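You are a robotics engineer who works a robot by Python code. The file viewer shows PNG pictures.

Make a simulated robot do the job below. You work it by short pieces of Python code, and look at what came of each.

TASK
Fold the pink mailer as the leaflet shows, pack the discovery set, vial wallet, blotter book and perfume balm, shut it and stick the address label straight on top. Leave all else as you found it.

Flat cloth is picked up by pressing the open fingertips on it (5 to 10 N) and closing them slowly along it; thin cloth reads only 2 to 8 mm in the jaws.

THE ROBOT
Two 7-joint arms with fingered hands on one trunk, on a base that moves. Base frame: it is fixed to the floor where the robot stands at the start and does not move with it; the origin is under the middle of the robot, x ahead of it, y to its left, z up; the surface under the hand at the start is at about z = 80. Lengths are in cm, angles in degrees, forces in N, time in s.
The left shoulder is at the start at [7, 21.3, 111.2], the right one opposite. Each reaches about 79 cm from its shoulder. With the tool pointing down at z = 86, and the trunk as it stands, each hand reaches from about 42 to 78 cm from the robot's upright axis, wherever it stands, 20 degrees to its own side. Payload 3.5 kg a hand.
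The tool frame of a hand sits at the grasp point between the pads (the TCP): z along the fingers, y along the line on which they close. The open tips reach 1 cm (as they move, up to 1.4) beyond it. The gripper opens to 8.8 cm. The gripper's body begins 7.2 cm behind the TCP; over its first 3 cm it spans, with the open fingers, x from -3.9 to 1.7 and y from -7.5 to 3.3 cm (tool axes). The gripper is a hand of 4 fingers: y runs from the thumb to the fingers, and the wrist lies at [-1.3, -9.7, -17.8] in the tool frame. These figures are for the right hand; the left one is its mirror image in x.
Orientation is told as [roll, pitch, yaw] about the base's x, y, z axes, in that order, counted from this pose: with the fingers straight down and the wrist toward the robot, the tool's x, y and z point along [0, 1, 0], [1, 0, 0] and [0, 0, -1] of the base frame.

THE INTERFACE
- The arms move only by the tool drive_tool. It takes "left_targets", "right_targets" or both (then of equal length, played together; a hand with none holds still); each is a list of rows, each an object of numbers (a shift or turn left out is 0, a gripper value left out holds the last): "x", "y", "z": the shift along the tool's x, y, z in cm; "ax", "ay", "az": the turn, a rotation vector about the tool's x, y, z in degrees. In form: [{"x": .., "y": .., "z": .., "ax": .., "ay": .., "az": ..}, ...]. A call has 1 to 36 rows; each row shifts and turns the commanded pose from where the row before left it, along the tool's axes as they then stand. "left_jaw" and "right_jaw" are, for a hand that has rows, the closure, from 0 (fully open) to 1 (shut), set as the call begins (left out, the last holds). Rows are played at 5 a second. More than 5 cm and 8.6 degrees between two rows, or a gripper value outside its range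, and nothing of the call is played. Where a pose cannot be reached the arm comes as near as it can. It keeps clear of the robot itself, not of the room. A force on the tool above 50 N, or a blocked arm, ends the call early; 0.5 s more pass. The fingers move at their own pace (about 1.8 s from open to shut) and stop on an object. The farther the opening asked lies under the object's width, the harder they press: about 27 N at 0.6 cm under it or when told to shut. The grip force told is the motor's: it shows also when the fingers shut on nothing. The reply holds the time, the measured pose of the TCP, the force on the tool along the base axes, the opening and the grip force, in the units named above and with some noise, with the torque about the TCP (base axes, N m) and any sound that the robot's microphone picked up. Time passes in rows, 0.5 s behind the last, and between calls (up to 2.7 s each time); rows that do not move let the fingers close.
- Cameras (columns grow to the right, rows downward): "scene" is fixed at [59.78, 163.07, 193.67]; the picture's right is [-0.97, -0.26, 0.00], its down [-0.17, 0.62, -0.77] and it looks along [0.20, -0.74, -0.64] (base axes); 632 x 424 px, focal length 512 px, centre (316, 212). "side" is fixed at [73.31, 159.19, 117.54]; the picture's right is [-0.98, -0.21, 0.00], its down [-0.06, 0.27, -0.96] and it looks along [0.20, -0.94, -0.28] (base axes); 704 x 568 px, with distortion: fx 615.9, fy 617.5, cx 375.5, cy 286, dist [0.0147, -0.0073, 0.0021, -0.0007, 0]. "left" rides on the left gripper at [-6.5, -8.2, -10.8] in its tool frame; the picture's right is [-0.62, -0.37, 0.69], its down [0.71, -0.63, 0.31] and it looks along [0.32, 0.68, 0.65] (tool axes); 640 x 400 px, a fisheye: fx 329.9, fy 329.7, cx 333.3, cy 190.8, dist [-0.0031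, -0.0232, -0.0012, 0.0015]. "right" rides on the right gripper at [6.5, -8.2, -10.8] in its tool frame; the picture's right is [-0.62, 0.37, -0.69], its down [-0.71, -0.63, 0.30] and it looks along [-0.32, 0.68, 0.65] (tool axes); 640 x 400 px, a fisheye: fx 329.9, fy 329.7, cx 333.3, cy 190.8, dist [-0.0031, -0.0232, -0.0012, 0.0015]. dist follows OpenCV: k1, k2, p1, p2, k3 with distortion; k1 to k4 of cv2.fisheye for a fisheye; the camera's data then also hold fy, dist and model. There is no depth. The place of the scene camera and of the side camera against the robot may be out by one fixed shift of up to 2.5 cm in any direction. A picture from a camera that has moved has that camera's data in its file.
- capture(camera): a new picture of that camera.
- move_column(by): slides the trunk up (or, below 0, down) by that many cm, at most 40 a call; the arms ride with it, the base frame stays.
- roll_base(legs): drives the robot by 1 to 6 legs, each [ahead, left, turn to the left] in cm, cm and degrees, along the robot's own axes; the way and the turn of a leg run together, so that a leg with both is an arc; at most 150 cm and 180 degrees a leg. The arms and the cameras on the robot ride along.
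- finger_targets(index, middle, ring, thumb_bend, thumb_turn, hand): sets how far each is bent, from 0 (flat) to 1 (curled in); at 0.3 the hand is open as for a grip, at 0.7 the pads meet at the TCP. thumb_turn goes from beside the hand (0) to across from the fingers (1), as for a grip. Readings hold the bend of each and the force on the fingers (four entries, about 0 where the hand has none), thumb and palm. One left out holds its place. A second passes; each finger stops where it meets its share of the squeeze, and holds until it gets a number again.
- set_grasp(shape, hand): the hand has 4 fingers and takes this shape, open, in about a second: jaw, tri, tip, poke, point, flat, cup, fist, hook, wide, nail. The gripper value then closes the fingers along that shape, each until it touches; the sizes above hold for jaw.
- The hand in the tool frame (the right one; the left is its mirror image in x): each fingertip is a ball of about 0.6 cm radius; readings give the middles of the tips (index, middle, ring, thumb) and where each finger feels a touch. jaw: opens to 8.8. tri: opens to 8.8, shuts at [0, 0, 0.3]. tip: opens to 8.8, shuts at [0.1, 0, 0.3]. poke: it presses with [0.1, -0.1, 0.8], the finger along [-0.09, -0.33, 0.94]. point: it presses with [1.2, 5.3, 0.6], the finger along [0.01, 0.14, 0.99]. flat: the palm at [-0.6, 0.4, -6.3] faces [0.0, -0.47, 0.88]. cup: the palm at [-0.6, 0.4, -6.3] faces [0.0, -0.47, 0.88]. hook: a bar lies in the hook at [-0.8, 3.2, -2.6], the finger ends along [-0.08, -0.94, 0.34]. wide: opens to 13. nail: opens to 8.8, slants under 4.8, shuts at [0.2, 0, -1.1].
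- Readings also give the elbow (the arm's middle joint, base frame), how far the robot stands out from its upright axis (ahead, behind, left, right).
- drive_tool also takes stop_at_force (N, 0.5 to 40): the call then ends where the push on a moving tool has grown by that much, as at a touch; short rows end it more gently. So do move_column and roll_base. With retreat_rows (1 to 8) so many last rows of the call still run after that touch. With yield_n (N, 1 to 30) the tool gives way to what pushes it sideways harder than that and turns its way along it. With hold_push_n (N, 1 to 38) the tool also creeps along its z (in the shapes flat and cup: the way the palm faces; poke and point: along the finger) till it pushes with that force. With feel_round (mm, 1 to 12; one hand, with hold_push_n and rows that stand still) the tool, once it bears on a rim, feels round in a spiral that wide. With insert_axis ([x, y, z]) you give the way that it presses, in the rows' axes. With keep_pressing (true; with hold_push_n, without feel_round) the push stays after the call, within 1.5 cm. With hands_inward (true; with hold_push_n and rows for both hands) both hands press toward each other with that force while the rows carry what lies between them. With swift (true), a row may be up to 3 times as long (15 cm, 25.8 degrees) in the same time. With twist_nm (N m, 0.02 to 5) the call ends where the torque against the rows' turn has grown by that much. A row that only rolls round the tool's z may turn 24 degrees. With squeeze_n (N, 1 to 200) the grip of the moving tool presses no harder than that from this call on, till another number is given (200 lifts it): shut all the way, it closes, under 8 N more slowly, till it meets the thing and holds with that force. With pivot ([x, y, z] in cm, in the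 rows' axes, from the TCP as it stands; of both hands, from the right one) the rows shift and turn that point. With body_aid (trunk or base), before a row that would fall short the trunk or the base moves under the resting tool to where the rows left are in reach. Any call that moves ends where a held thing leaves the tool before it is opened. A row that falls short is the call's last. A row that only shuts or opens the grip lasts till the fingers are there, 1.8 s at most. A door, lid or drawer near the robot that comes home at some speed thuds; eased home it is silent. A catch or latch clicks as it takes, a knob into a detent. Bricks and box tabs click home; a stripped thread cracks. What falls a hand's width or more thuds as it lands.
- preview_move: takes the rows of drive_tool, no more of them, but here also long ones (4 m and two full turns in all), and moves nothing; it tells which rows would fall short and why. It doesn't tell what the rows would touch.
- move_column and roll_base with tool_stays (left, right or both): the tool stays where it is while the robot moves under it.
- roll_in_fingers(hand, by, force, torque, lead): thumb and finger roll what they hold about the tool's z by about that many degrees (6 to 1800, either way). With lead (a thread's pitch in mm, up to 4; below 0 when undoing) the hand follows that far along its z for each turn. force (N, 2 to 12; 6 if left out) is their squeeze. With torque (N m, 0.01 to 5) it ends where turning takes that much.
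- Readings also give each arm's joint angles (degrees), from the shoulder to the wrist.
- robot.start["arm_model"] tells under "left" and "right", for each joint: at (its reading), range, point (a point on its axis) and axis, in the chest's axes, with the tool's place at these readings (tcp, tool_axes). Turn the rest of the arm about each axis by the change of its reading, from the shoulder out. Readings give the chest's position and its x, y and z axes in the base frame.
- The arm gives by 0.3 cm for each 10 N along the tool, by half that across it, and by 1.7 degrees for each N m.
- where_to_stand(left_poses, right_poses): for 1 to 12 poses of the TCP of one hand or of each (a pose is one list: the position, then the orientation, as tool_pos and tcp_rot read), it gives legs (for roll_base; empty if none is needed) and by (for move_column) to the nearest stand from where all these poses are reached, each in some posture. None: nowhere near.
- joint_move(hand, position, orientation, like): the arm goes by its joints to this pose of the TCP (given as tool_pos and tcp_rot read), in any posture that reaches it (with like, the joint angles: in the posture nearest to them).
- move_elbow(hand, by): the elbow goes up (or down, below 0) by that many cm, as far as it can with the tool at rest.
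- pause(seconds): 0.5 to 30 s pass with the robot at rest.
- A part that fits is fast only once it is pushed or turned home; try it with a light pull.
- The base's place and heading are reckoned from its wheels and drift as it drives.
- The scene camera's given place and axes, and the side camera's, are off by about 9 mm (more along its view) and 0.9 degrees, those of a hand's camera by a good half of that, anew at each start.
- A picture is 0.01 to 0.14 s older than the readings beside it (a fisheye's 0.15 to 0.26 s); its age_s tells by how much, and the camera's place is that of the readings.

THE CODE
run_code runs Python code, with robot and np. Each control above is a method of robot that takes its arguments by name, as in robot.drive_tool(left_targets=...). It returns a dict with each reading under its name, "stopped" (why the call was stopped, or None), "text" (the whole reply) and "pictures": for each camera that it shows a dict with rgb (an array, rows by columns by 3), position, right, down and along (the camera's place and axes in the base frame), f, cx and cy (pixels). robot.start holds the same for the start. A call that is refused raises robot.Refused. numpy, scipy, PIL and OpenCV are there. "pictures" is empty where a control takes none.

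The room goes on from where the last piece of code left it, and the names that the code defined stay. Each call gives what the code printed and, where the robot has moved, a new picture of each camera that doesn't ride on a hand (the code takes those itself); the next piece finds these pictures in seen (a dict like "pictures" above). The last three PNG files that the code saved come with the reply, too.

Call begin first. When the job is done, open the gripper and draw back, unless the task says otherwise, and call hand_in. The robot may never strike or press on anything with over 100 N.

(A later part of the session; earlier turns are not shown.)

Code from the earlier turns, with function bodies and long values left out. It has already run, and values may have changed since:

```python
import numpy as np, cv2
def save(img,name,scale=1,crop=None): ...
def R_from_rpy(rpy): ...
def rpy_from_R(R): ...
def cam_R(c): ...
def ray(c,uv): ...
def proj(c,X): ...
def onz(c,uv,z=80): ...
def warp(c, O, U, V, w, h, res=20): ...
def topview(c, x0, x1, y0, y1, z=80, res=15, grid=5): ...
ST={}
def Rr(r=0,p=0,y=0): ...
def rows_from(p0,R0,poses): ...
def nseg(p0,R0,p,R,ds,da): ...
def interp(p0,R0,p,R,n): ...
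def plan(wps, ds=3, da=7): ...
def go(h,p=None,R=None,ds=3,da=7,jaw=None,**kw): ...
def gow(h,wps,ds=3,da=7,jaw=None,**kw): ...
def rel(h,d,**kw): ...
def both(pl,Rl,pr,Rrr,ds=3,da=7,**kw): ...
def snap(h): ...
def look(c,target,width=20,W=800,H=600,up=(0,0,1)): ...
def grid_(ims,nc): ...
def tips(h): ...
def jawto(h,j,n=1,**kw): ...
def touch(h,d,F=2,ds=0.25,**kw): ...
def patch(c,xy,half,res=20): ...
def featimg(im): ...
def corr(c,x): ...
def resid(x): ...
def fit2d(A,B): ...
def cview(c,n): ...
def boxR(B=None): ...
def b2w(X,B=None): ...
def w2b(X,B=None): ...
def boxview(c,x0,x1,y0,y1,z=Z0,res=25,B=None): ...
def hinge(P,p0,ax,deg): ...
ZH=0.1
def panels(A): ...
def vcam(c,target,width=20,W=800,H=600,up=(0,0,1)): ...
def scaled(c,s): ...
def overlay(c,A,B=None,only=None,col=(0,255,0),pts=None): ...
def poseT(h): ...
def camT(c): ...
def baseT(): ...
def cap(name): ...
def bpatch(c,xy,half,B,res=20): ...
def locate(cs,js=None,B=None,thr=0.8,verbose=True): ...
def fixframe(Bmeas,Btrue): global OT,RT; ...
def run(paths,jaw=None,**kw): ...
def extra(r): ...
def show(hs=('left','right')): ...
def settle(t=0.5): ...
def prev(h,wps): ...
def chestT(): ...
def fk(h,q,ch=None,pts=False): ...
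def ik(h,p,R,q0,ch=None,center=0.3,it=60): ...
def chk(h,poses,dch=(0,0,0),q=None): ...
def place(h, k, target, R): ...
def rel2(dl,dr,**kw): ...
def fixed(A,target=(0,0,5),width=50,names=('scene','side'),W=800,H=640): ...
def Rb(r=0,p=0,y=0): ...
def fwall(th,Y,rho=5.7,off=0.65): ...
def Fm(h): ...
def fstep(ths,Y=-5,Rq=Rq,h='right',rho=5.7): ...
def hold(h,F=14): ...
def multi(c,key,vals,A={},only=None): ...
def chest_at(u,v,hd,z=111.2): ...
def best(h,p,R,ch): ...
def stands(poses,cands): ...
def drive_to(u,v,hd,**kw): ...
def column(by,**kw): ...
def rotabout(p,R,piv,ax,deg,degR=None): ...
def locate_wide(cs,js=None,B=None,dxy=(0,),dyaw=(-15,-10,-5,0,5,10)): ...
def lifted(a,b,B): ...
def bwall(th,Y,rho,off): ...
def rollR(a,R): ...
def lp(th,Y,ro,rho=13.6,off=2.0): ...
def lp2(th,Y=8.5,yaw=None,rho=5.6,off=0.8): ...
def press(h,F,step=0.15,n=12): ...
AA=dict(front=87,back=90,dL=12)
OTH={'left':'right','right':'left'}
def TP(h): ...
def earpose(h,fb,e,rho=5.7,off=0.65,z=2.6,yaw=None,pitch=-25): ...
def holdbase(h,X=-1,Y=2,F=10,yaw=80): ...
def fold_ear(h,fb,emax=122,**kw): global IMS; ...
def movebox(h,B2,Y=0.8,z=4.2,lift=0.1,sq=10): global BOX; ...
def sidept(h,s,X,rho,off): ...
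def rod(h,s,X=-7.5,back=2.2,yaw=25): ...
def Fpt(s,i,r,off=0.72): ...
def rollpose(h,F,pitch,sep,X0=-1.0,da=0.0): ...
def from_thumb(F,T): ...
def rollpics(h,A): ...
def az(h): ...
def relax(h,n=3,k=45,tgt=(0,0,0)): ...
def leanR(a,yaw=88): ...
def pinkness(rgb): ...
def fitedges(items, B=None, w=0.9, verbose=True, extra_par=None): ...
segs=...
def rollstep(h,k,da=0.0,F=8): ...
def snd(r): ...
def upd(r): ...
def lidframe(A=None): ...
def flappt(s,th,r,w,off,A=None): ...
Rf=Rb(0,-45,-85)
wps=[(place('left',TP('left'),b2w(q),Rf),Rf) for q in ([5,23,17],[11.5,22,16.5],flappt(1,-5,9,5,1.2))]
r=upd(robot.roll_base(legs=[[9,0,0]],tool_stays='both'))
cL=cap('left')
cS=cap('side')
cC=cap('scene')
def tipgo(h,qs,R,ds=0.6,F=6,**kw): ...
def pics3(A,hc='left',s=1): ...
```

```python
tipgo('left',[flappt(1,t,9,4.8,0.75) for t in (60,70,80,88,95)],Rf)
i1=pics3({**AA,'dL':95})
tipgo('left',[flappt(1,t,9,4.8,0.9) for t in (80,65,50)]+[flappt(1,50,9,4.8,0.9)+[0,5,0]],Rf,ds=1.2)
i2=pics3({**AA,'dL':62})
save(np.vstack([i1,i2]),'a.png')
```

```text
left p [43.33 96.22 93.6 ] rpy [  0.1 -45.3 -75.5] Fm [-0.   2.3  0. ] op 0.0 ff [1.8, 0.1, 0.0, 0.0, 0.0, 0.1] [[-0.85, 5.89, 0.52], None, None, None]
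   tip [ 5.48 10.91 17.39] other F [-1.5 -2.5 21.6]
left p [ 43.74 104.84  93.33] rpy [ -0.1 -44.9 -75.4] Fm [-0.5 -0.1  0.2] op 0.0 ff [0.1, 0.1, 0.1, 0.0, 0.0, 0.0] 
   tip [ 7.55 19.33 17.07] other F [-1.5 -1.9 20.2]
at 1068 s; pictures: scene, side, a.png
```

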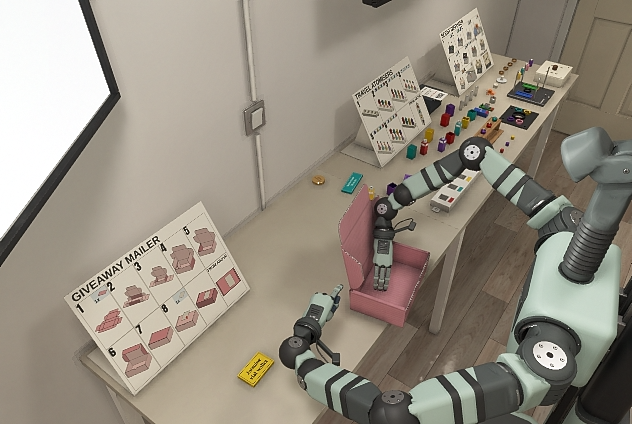

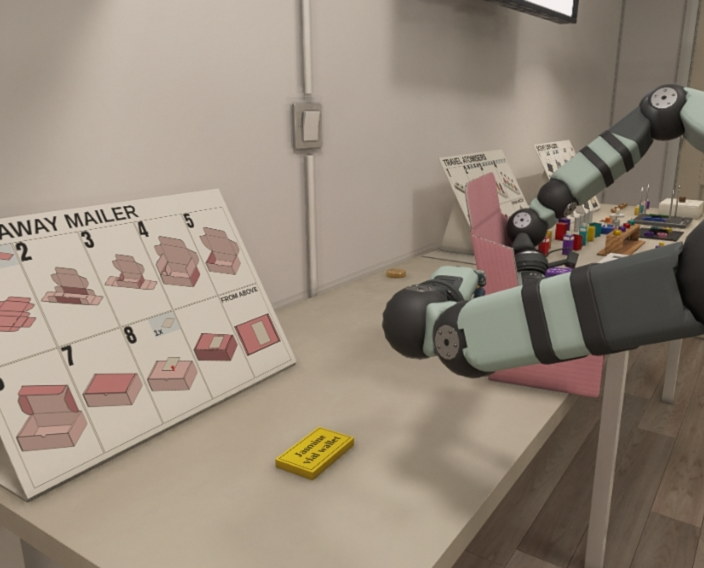

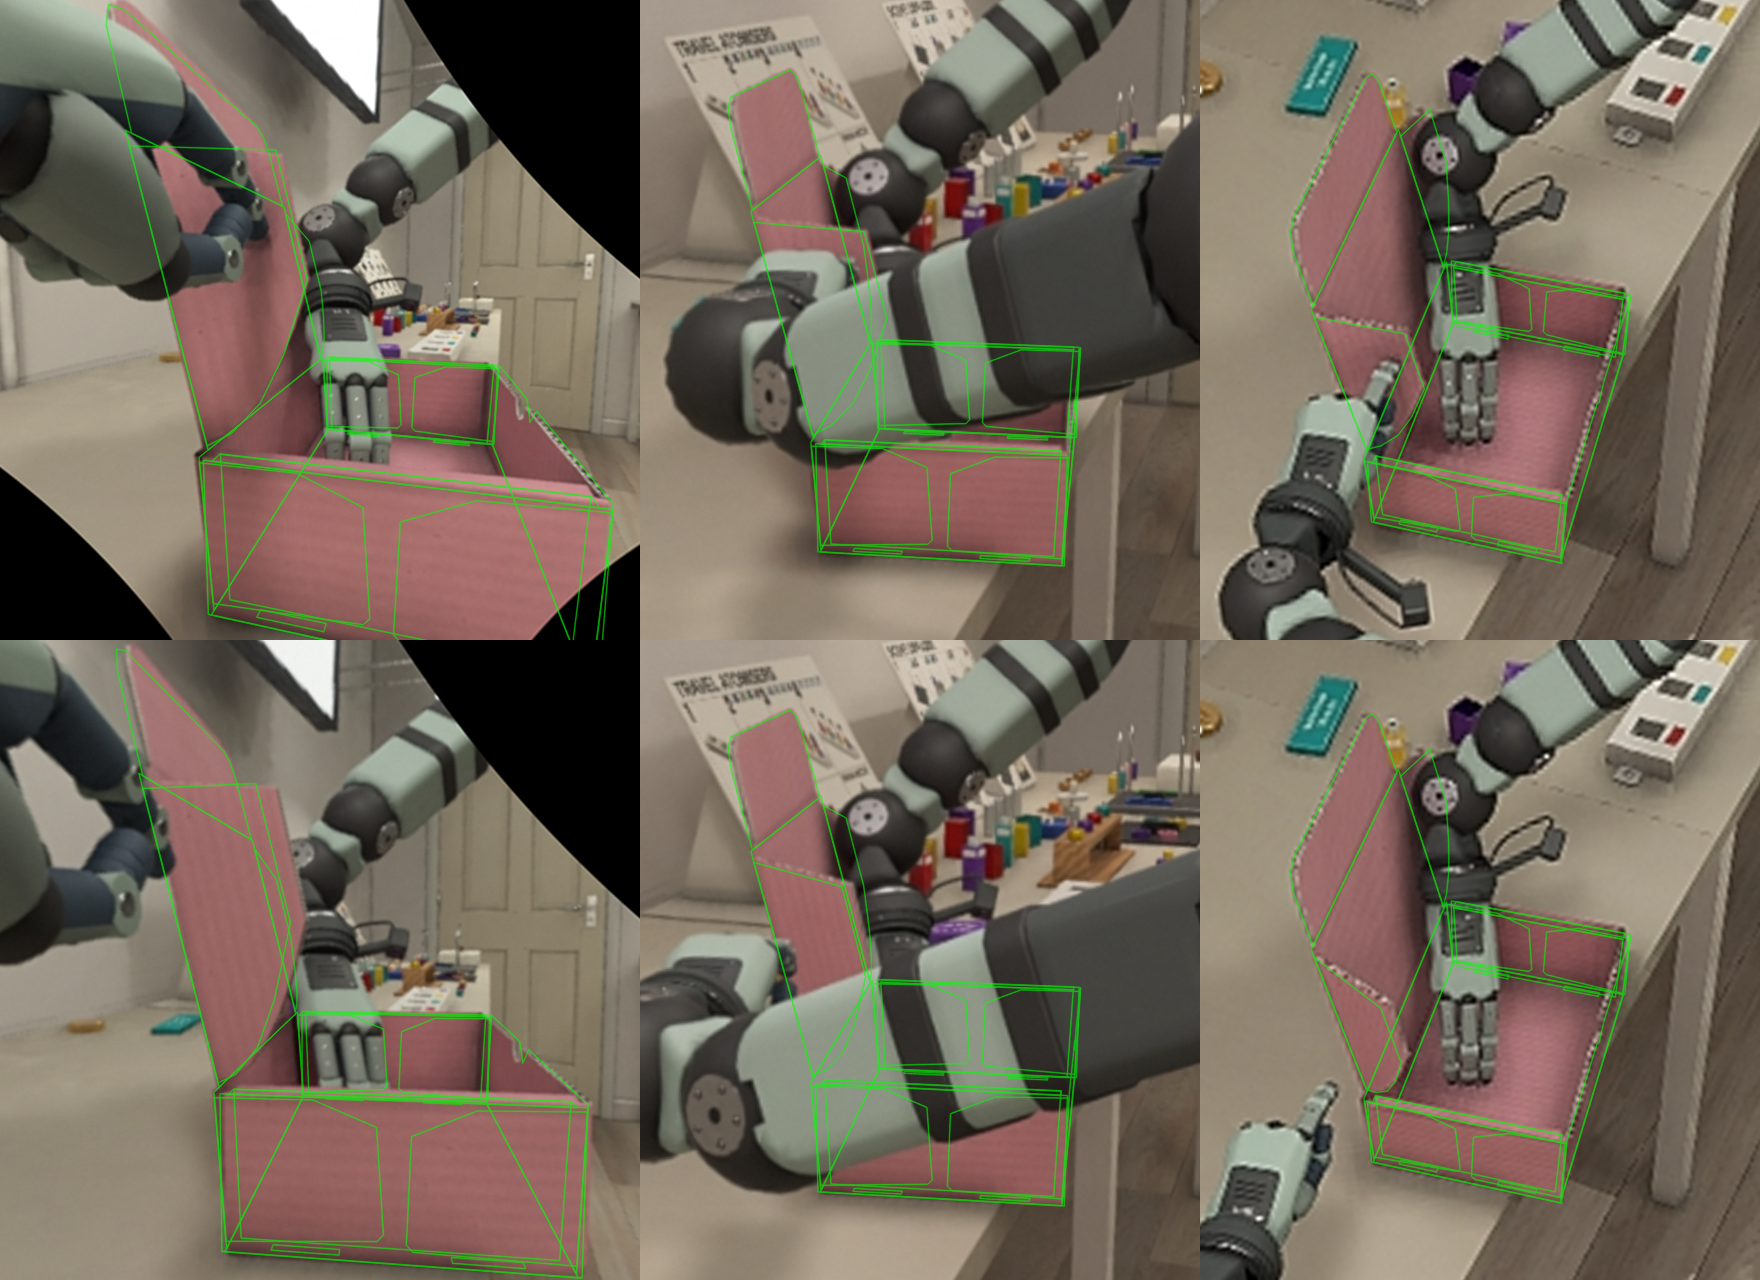

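```python
AA['dL']=67
rel('right',[0,0,0.9],ds=0.5); rel('right',boxR()@np.array([-3.5,0,0.5]),ds=1); rel('right',[0,0,14],ds=2.5); settle(); show()
AA['lid']=0
r=upd(robot.set_grasp(shape='jaw',hand='left'))
gow('left',[(b2w([-6,22,20]),Rb(0,-30,-60)),(b2w([-8,14,20]),Rb(0,0,-20))],jaw=0.55)
gow('right',[(b2w([-8,-14,20]),Rb(0,0,20))]); settle(); show()
cL=cap('left'); cR=cap('right'); cC=cap('scene')
save(np.vstack([np.hstack([look(cL,b2w([0,-11,1]),18,800,500),look(cR,b2w([0,11,1]),18,800,500)]),np.hstack([overlay(vcam(cL,b2w([2,0,10]),44,800,700),AA),overlay(vcam(cC,b2w([2,0,13]),50,800,700),AA)])]),'a.png')
```

```text
left p [ 43.87 104.82  93.21] rpy [ -0.2 -44.9 -75.3] Fm [ 0.  -0.1  0.1] op 0.0 ff [0.1, 0.0, 0.0, 0.0, 0.0, 0.0] 
right p [39.76 77.36 95.53] rpy [ -0.3  -1.7 119.3] Fm [-0.  -0.4 -0. ] op 8.5 ff [0.0, 0.0, 0.1, 0.0, 0.0, 0.0] 
  >> left hand out of reach, approached as far as the arm can: row 9 (row 9: joint 4 at its end (1 is at the shoulder); short by 0.9 cm and 5.0 degrees)
left p [ 29.63  98.87 100.17] rpy [ -2.2 -21.9 -39. ] Fm [-0.3  0.4 -0. ] op 3.93 ff [0.0, 0.0, 0.0, 0.0, 0.0, 0.0] 
right p [33.97 65.4  99.8 ] rpy [ 0.1 -0.3 29.7] Fm [-0.3 -0.   0.1] op 8.49 ff [0.0, 0.0, 0.1, 0.0, 0.0, 0.0]
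at 1082 s; pictures: scene, side, a.png
```

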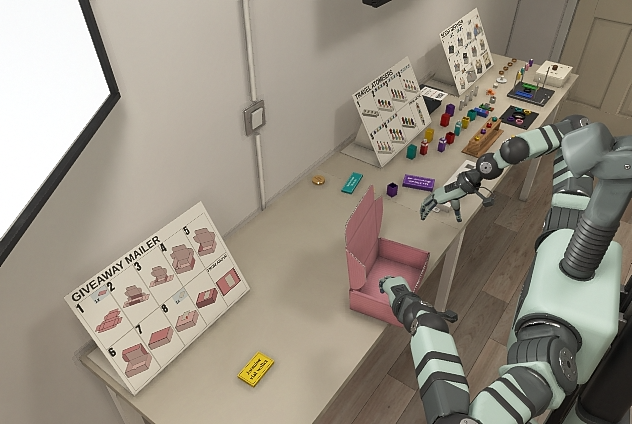

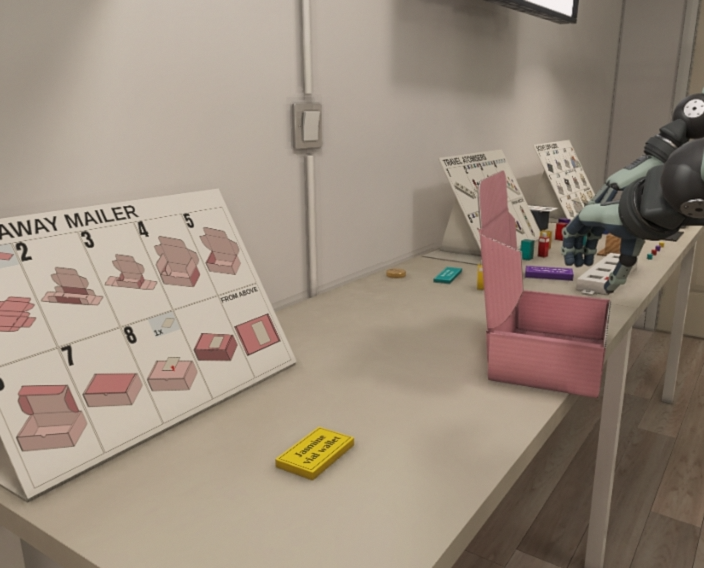

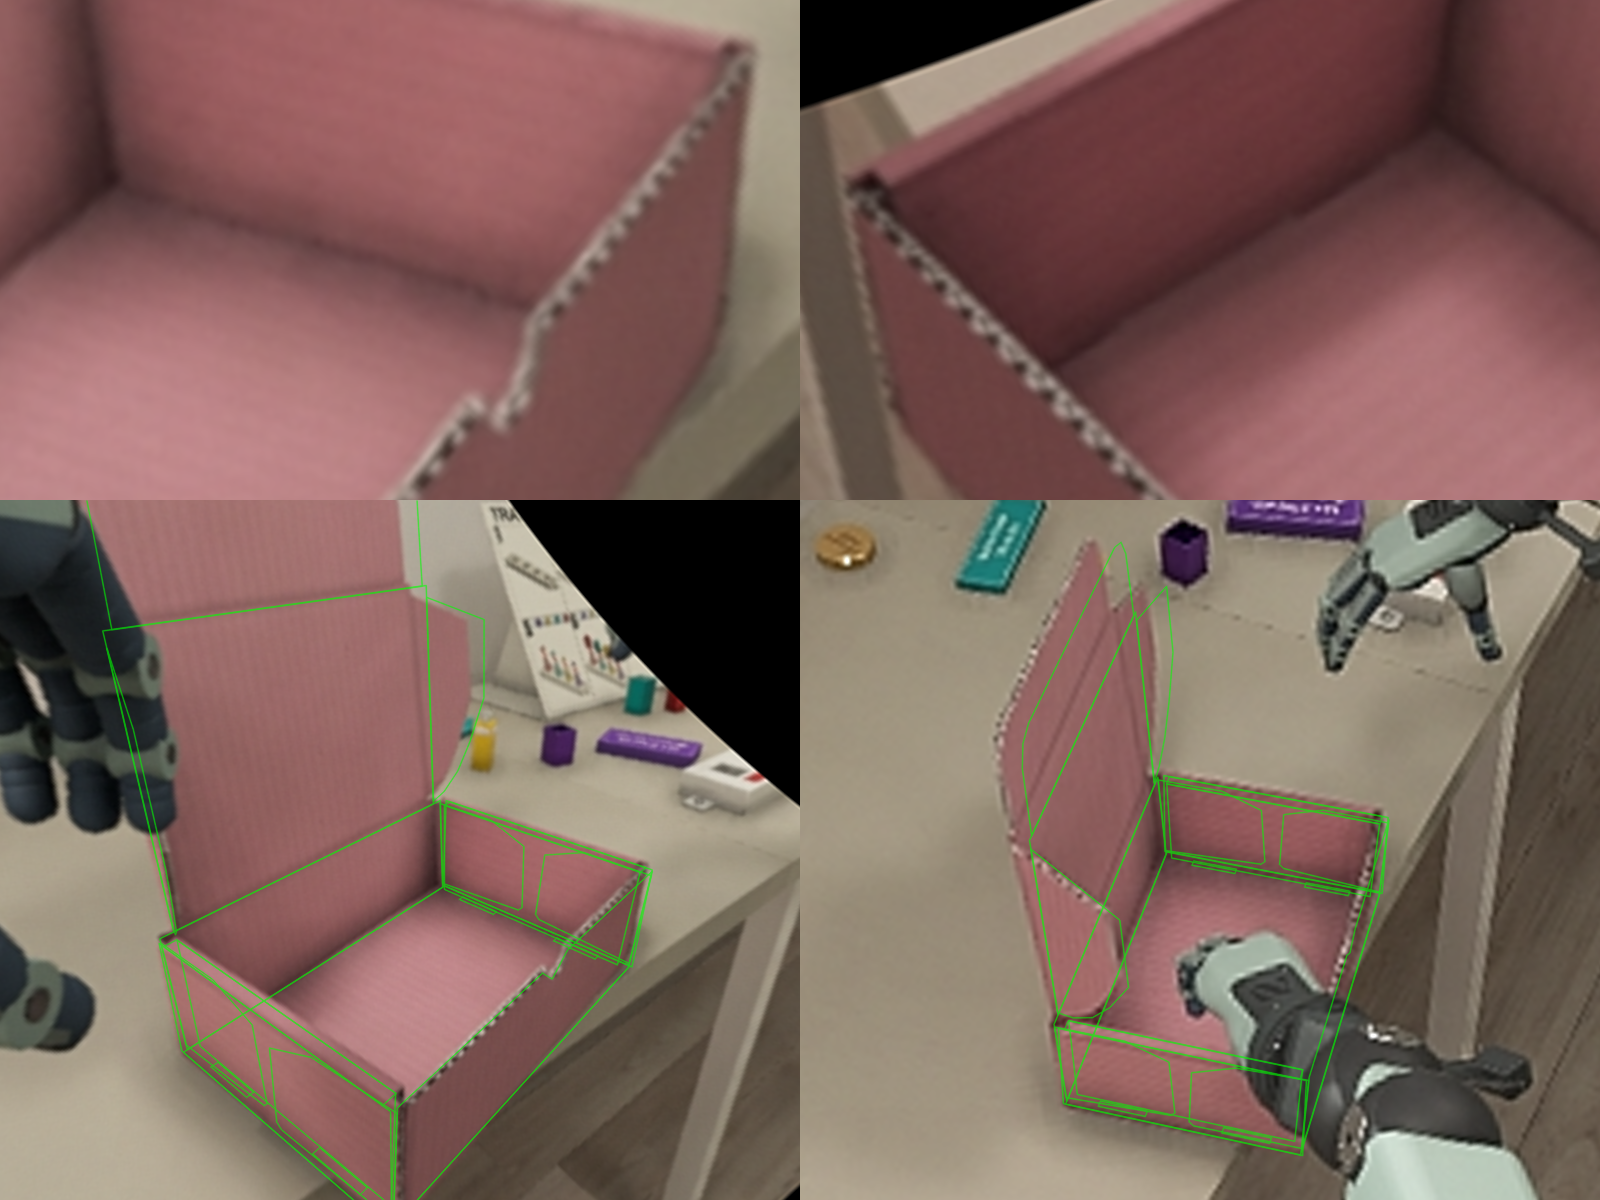

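```python
AA['lid']=-4
gow('left',[(b2w([-3,30,22]),Rb(0,-15,-40))])
h='right'; R=Rb(0,2,90); p=b2w([-0.5,-11.5,4.0])
B2=np.array([46.5,86,0.])
wp=[(p+[0,0,9],R),(p,R),(b2w([-0.5,-11.5,4.5],B2),boxR(B2)@boxR().T@R)]
print(prev(h,wp))
gow(h,wp[:1],jaw=0.55); gow(h,wp[1:2],ds=1,stop_at_force=3); settle(); show([h])
jawto(h,1.0,1,squeeze_n=20); settle(); show([h])
rel(h,[0,0,1.0],ds=0.4); settle(); show([h])
save(pics3(AA,'right',-1),'a.png')
```

```text
PREV every row is in reach
True
right p [40.87 69.11 84.02] rpy [-0.3  2.2 99.4] Fm [-0.1 -0.1 -0.3] op 3.95 ff [0.0, 0.0, 0.0, 0.0, 0.1, 0.0] 
right p [40.88 69.16 83.99] rpy [-0.3  2.  99.7] Fm [ 0.4 -0.5  0.3] op 0.15 ff [14.0, 5.2, 0.7, 0.0, 20.0, 0.0] [[0.92, 0.26, 0.27], [-0.82, 0.13, 0.33], [-2.34, -0.06, -0.1], [0.26, -0.84, 0.2]]
right p [40.9  69.06 84.82] rpy [-0.2  2.2 99.9] Fm [-0.   0.2 -0.5] op 0.22 ff [10.8, 6.7, 1.6, 0.0, 19.1, 0.0] [[0.4, 0.28, 0.31], [-0.88, 0.12, 0.34], [-2.19, 0.01, -0.06], [0.04, -0.62, 0.24]]
at 1094 s; pictures: scene, side, a.png
```

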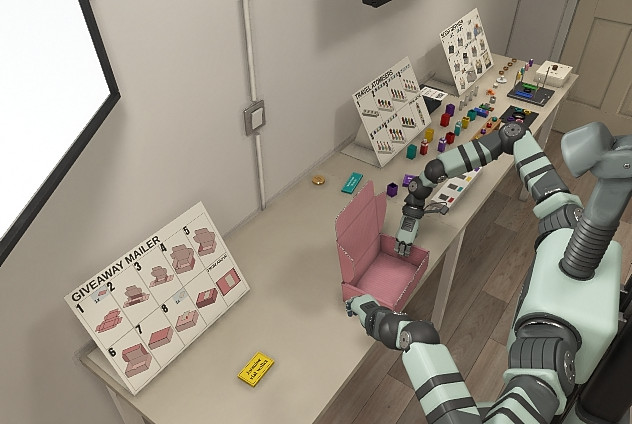

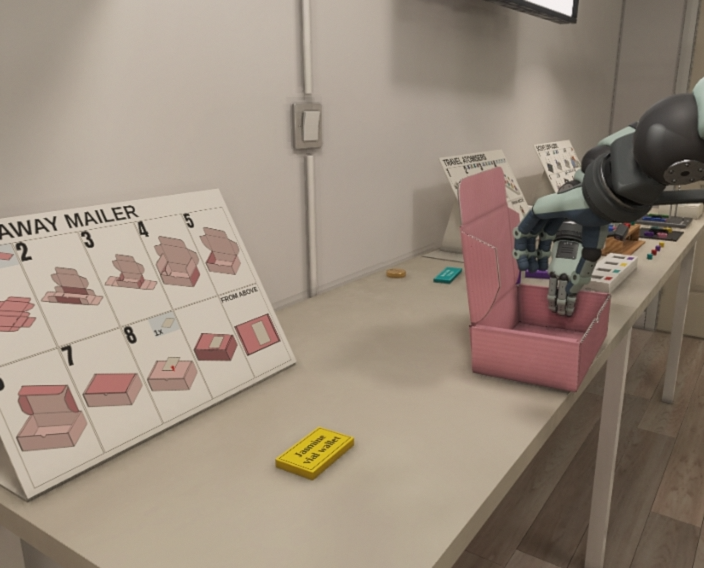

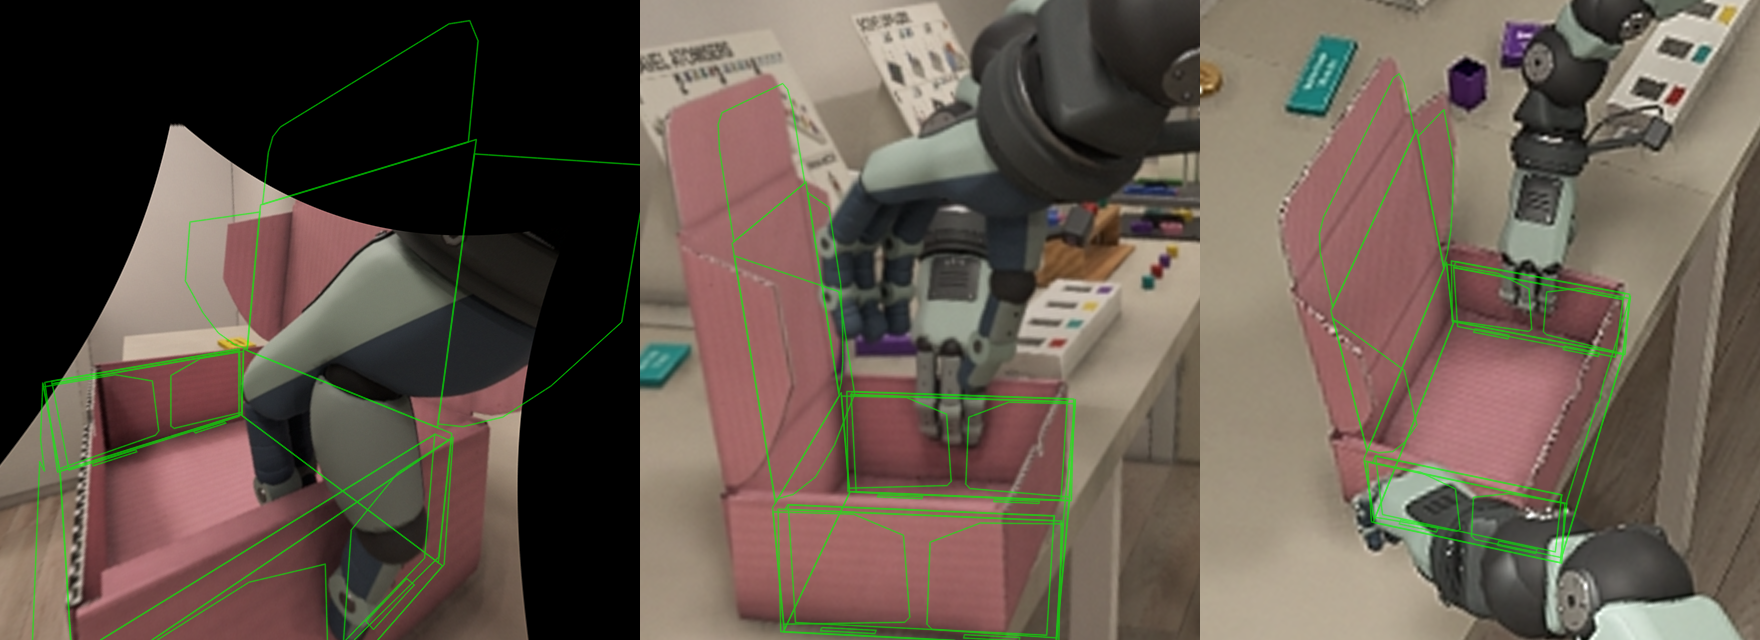

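```python
p0,R0=poseT(h)
gow(h,[(np.array([46,74.5,p0[2]]),R0)],ds=0.7); 
touch(h,[0,0,-0.9],3,0.25); settle(); show([h])
jawto(h,0.6,1,squeeze_n=200); settle(); rel(h,[0,0,12],ds=2); settle(); show()
BOX=np.array([46.5,86,1.5])
print(segs)
save(pics3(AA,'left',0),'a.png')
```

```text
right p [46.11 74.54 83.93] rpy [-0.2  2.1 99.8] Fm [-0.1 -0.1 -0.2] op 0.27 ff [11.4, 5.6, 2.5, 0.0, 19.6, 0.1] [[0.35, 0.3, 0.28], [-0.8, 0.2, 0.27], [-2.23, 0.0, 0.0], [-0.04, -0.65, 0.22]]
left p [ 31.42 109.81 101.86] rpy [ -0.3 -15.2 -30.4] Fm [ 0.1  0.2 -0.2] op 3.93 ff [0.0, 0.0, 0.1, 0.0, 0.0, 0.1] 
right p [46.06 74.61 96.01] rpy [-0.3  2.3 99.8] Fm [ 0.2  0.3 -0.1] op 3.6 ff [0.1, 0.1, 0.0, 0.0, 0.0, 0.0] 
[([-7.4, -11.93, 7.55], [3, -11.93, 7.55]), ([-7.85, -11.5, 0.0], [-7.85, 11.5, 0.0]), ([-8.0, -11.7, 7.3], [-7.85, -11.7, 0.2]), ([8.2, 11.7, 7], [7.85, 11.7, 0.3])]
at 1102 s; pictures: scene, side, a.png
```

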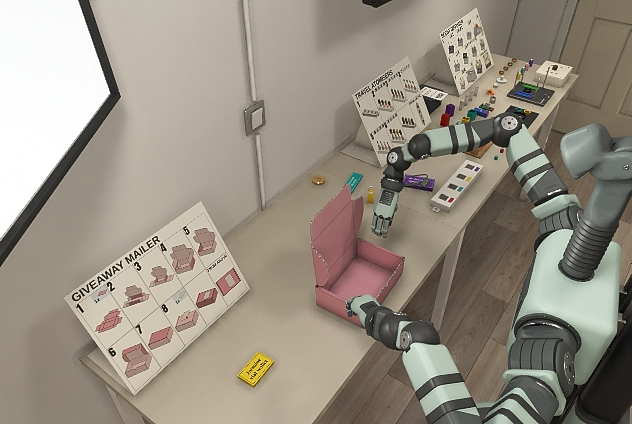

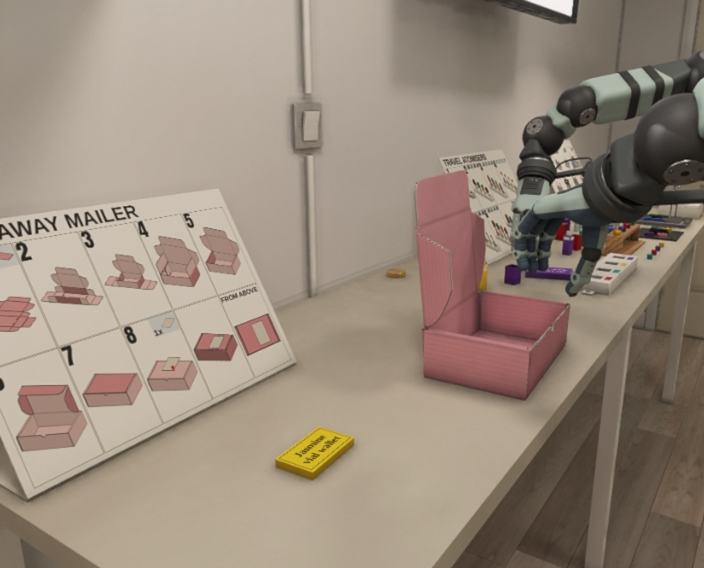

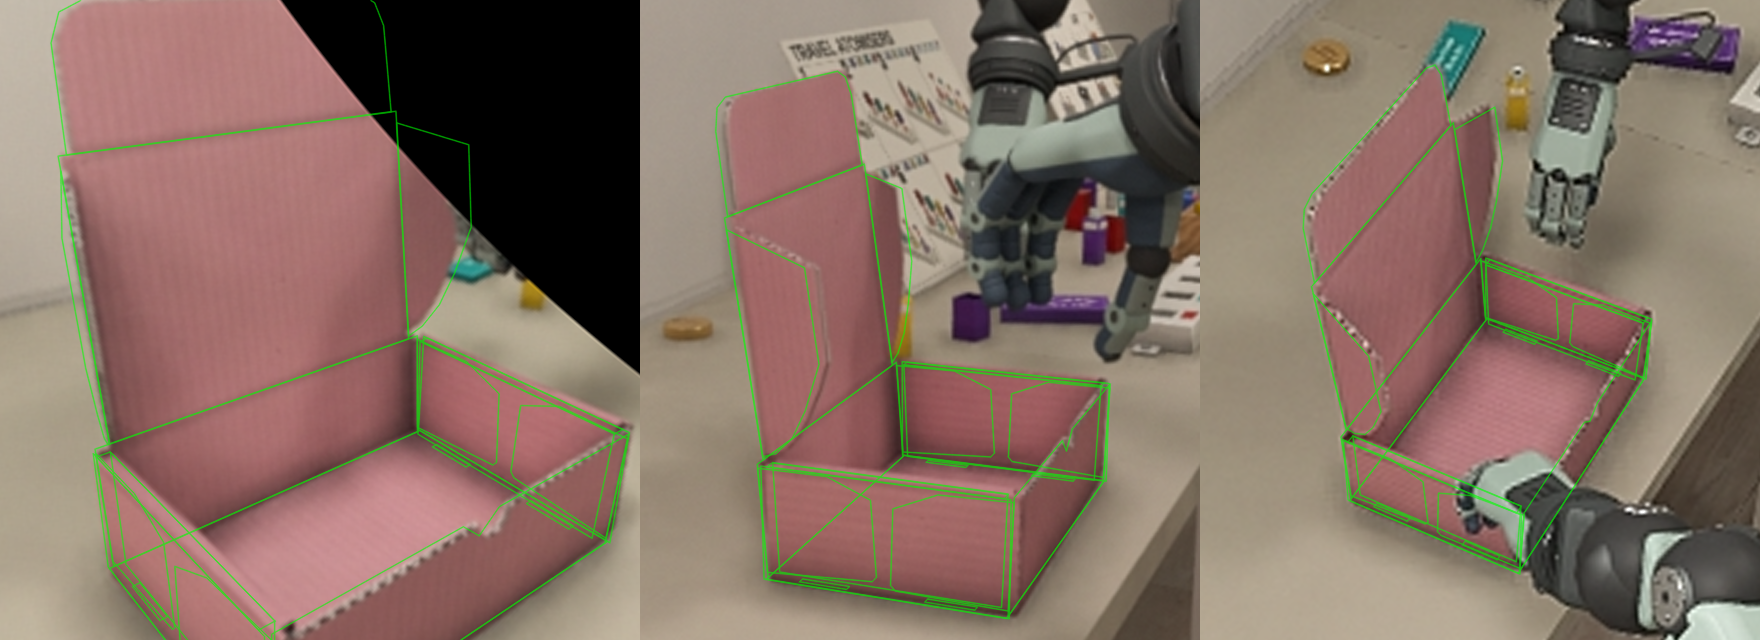

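```python
SEG=[([-7.4,11.87,0.0],[7.4,11.87,0.0]),([-7.8,-11.5,0.0],[-7.8,11.5,0.0]),([-7.4,-11.9,7.55],[1,-11.9,7.55])]
def fitbox(cams=('scene','side'),w=0.9,B=None):
    return fitedges([(cap(n),SEG) for n in cams],B,w)
BOX=fitbox(); fitbox(('scene',)); fitbox(('side',))
cL=cap('left'); cS=cap('side')
v1=vcam(cS,b2w([-7.8,0,4]),12,700,700); v2=vcam(cL,b2w([-7.8,0,4]),28,900,700)
save(np.hstack([multi(v1,'front',[82,86,90],AA),multi(v2,'front',[82,86,90],AA)]),'a.png')
print(baseT(),ST['chest position'])
```

```text
fit [46.62 85.74  3.23] n 117 med 0.04
fit [46.59 85.76  3.25] n 52 med 0.026
fit [46.66 85.58  3.38] n 65 med 0.02
[-7.46 82.44 10.29] [23.17, 79.92, 110.23]
at 1102 s; pictures: a.png
```

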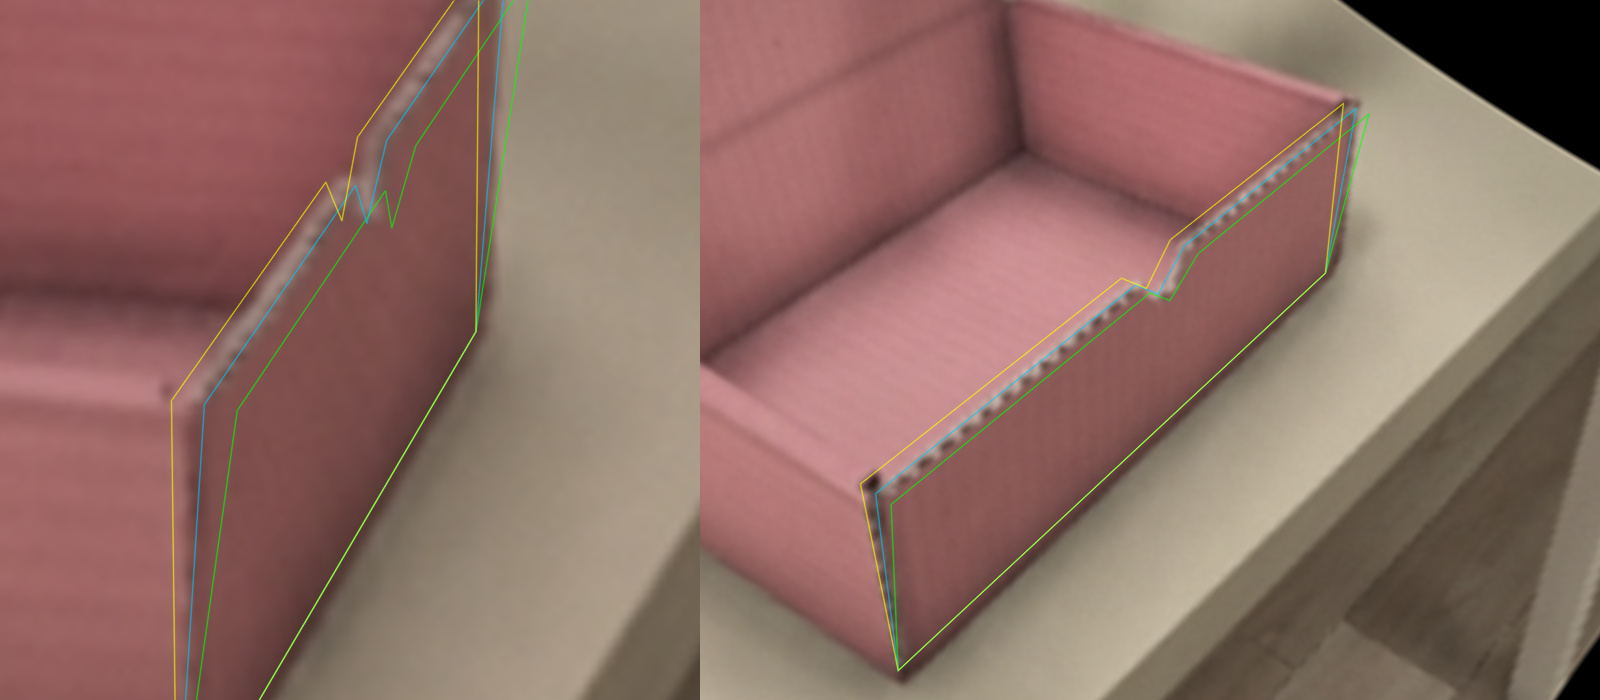

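```python
AA.update(front=87,dL=70,dR=-4)
gow('right',[(b2w([0,-24,20]),Rb(0,-30,80))])
gow('left',[(b2w([1,28,22]),Rb(0,-5,-45))])
drive_to(-2.5,82,3)
r=upd(robot.set_grasp(shape='point',hand='right'))
Rf=Rb(0,-45,85)
wps=[(place('right',TP('right'),b2w(q),Rf),Rf) for q in ([5,-23,16],[11.5,-22,15],flappt(-1,-12,7.5,5,1.2))]
print(prev('right',wps+[(place('right',TP('right'),b2w(flappt(-1,t,7.5,5,0.75,{**AA,'lid':l})),Rf),Rf) for t,l in ((30,20),(60,12),(95,0))]))
Rh=Rb(0,-1.5,-55); ph=b2w([0.3,-1.5,1.1])
print(prev('left',[(b2w([-6,14,16]),Rh),(ph+[0,0,11],Rh),(ph,Rh)]))
BOXh=fitedges([(cap('scene'),SEG)])
save(pics3(AA,'left',0),'a.png')
```

```text
base [-2.43 82.07  2.69]
PREV right hand would fall short: row 2 (row 2: the arm is stretched; short by 1.5 cm and 0.0 degrees; another posture of the arm reaches the last pose; with body_aid the robot looks for a place from which the rows are in reach)
False
PREV every row is in reach
True
fit [46.61 85.9   2.88] n 37 med 0.024
at 1110 s; pictures: scene, side, a.png
```

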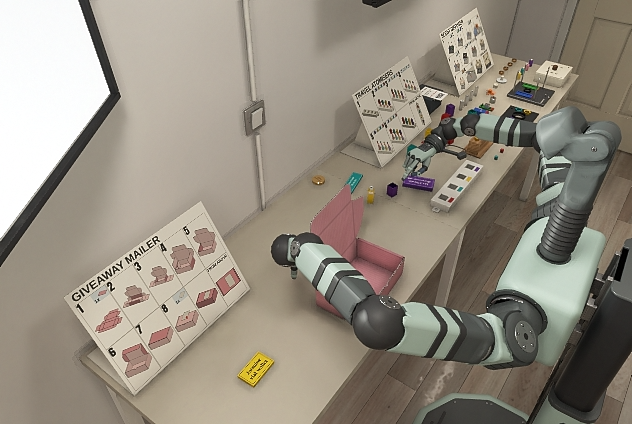

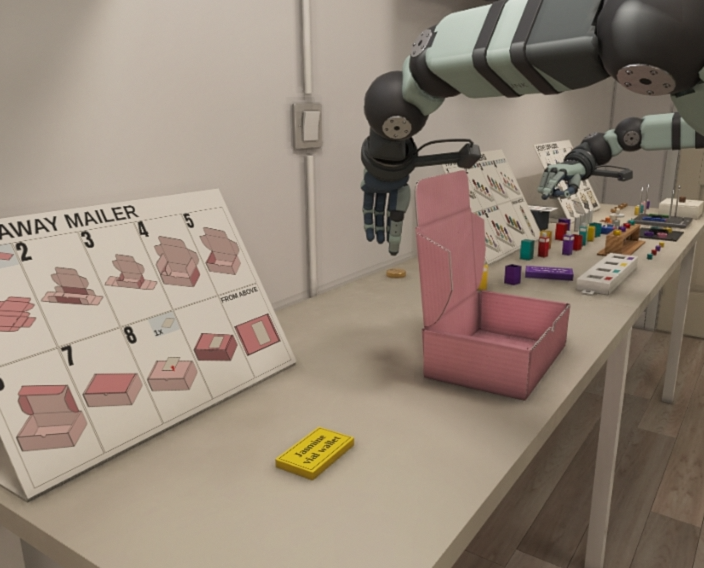

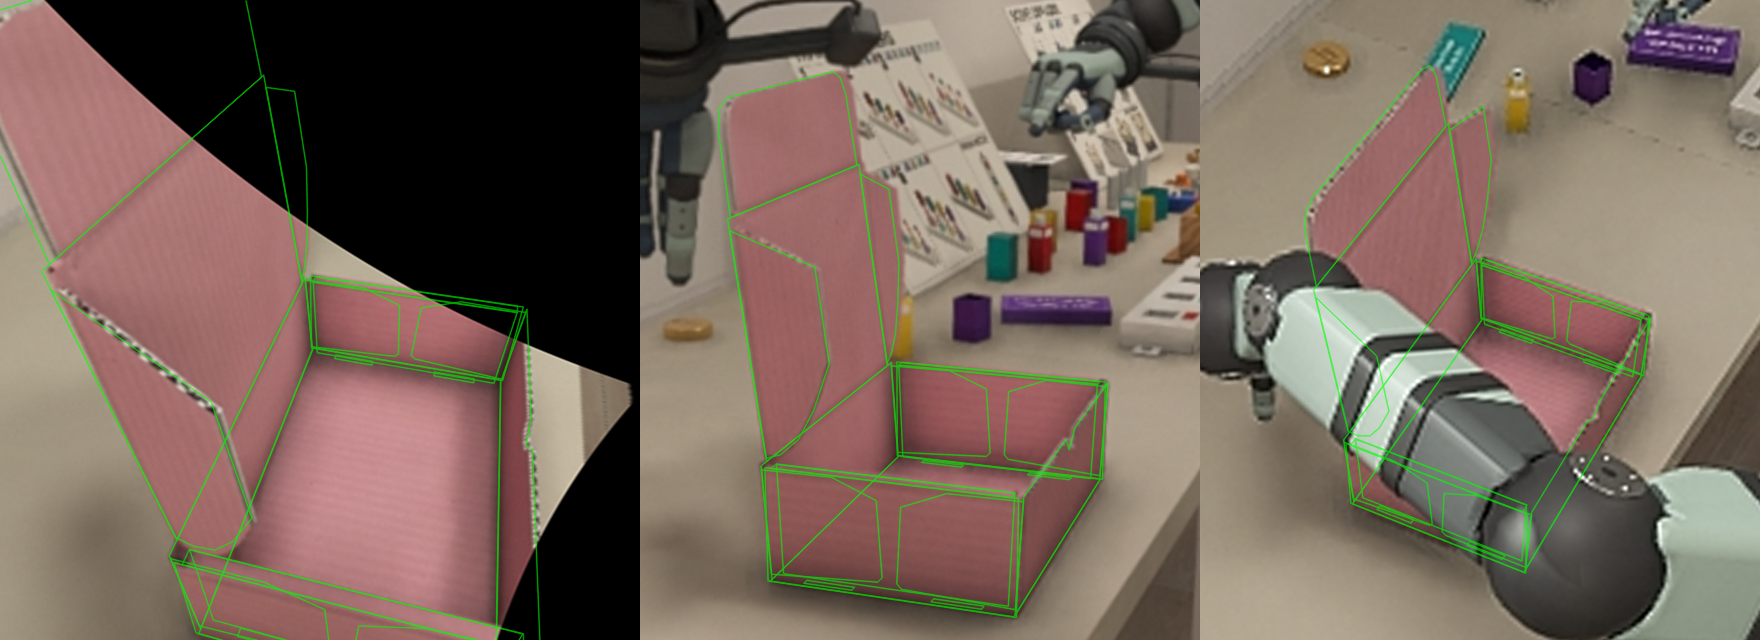

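```python
print(w2b(poseT('left')[0]),w2b(poseT('right')[0]))
gow('left',[(b2w([-2,27,20]),Rh),(b2w([-6,20,16]),Rh),(b2w([-5,4,14]),Rh),(ph+[0,0,11],Rh)],jaw=0.0)
gow('left',[(ph+[0,0,2],Rh)],ds=1.5,stop_at_force=3); touch('left',[0,0,-2.8],2,0.25); press('left',18)
Rf=Rb(0,-45,76)
wps=[(place('right',TP('right'),b2w(q),Rf),Rf) for q in ([5,-23,16],[11,-21.5,15],flappt(-1,-10,7.5,5.2,1.2))]
if prev('right',wps):
    gow('right',wps[:2],ds=2)
    tipgo('right',[flappt(-1,-10,7.5,5.2,1.2)],Rf,ds=1)
    tipgo('right',[flappt(-1,t,7.5,5.1,0.75,{**AA,'lid':l}) for t,l in ((0,-3),(10,4),(20,10),(30,15),(45,14))],Rf)
save(pics3({**AA,'dR':45,'lid':14},'right',-1),'a.png')
```

```text
[ 8.93 19.98 22.14] [  1.3  -31.83  19.97]
  >> stopped in row 11 (left hand): the force on the tool changed by as much as was asked; the commanded pose now lies on the row's line, as far along as the tool got
left p [47.06 84.15 81.11] rpy [  0.2  -2.5 -52. ] Fm [-3.4  5.  20.2] op 7.81 ff [0.1, 13.0, 0.1, 0.0, 7.3, 0.0] [None, [0.84, 5.22, 0.94], None, [-0.27, -5.48, 0.59]]
PREV every row is in reach
right p [59.2  66.94 90.88] rpy [  0.1 -45.1  78.8] Fm [ 0.4 -0.1 -0.2] op 8.05 ff [0.0, 0.0, 0.0, 0.0, 0.0, 0.0] 
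   tip [ 11.27 -15.57  14.66] other F [-2.8  3.7 19.8]
right p [51.89 67.33 90.44] rpy [ -0.1 -44.7  79. ] Fm [ 2.8 -1.6 -0.2] op 8.05 ff [3.0, 0.1, 0.0, 0.0, 0.1, 0.0] [[1.62, 5.7, 0.42], None, None, None]
   tip [  3.96 -14.73  14.07] other F [-3.2  4.  19.9]
at 1138 s; pictures: scene, side, a.png
```

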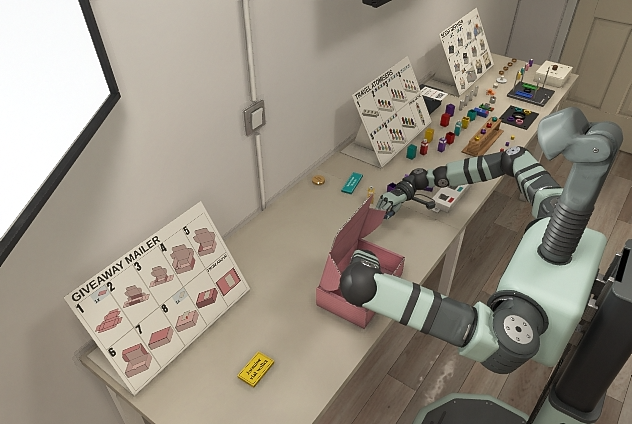

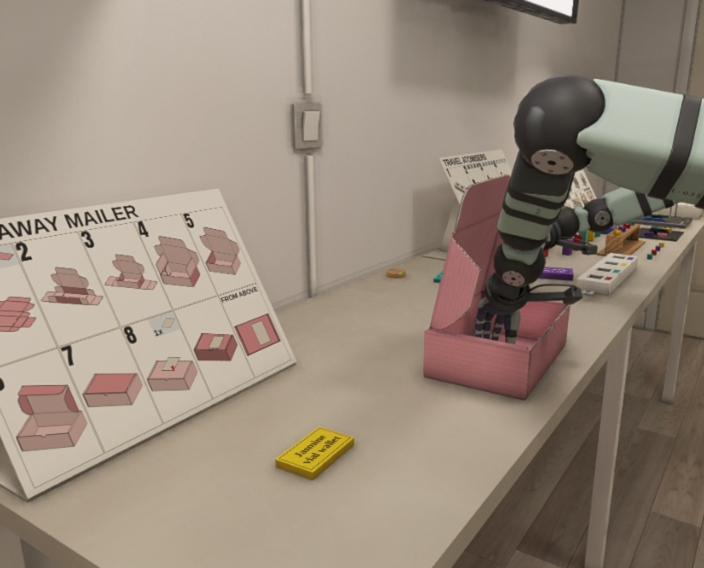

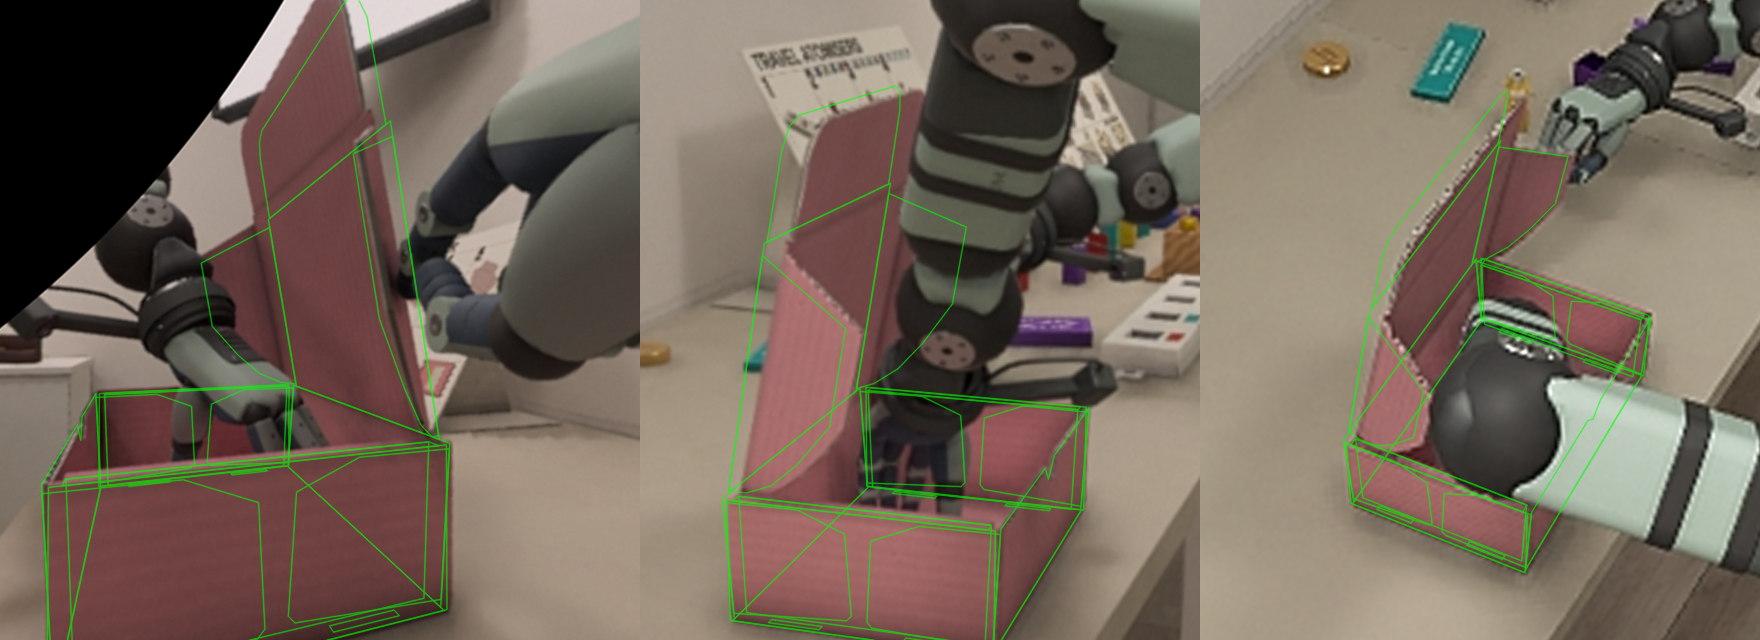

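```python
tipgo('right',[[3.8,-13.6,14.4],[3.7,-12.3,14.9],[3.8,-11.1,15.2]],Rf)
i1=pics3({**AA,'dR':95,'lid':2},'right',-1)
tipgo('right',[[3.9,-13.0,15.2],[4.6,-15,15.2],[4.6,-20,15.2]],Rf,ds=1.2)
i2=pics3({**AA,'dR':65,'lid':-2},'right',-1)
save(np.vstack([i1,i2]),'a.png')
```

```text
right p [51.41 71.09 91.65] rpy [  0.1 -45.1  79.4] Fm [ 0.  -2.  -0.2] op 0.0 ff [1.9, 0.0, 0.0, 0.0, 0.1, 0.0] [[1.71, 5.83, 0.41], None, None, None]
   tip [  3.65 -11.    15.51] other F [-3.1  3.7 20. ]
right p [52.84 62.13 91.55] rpy [  0.  -45.1  79.5] Fm [-0.1 -0.1  0.1] op 8.05 ff [0.0, 0.0, 0.0, 0.0, 0.1, 0.0] 
   tip [  4.67 -20.09  15.27] other F [-2.7  3.6 19.8]
at 1149 s; pictures: scene, side, a.png
```

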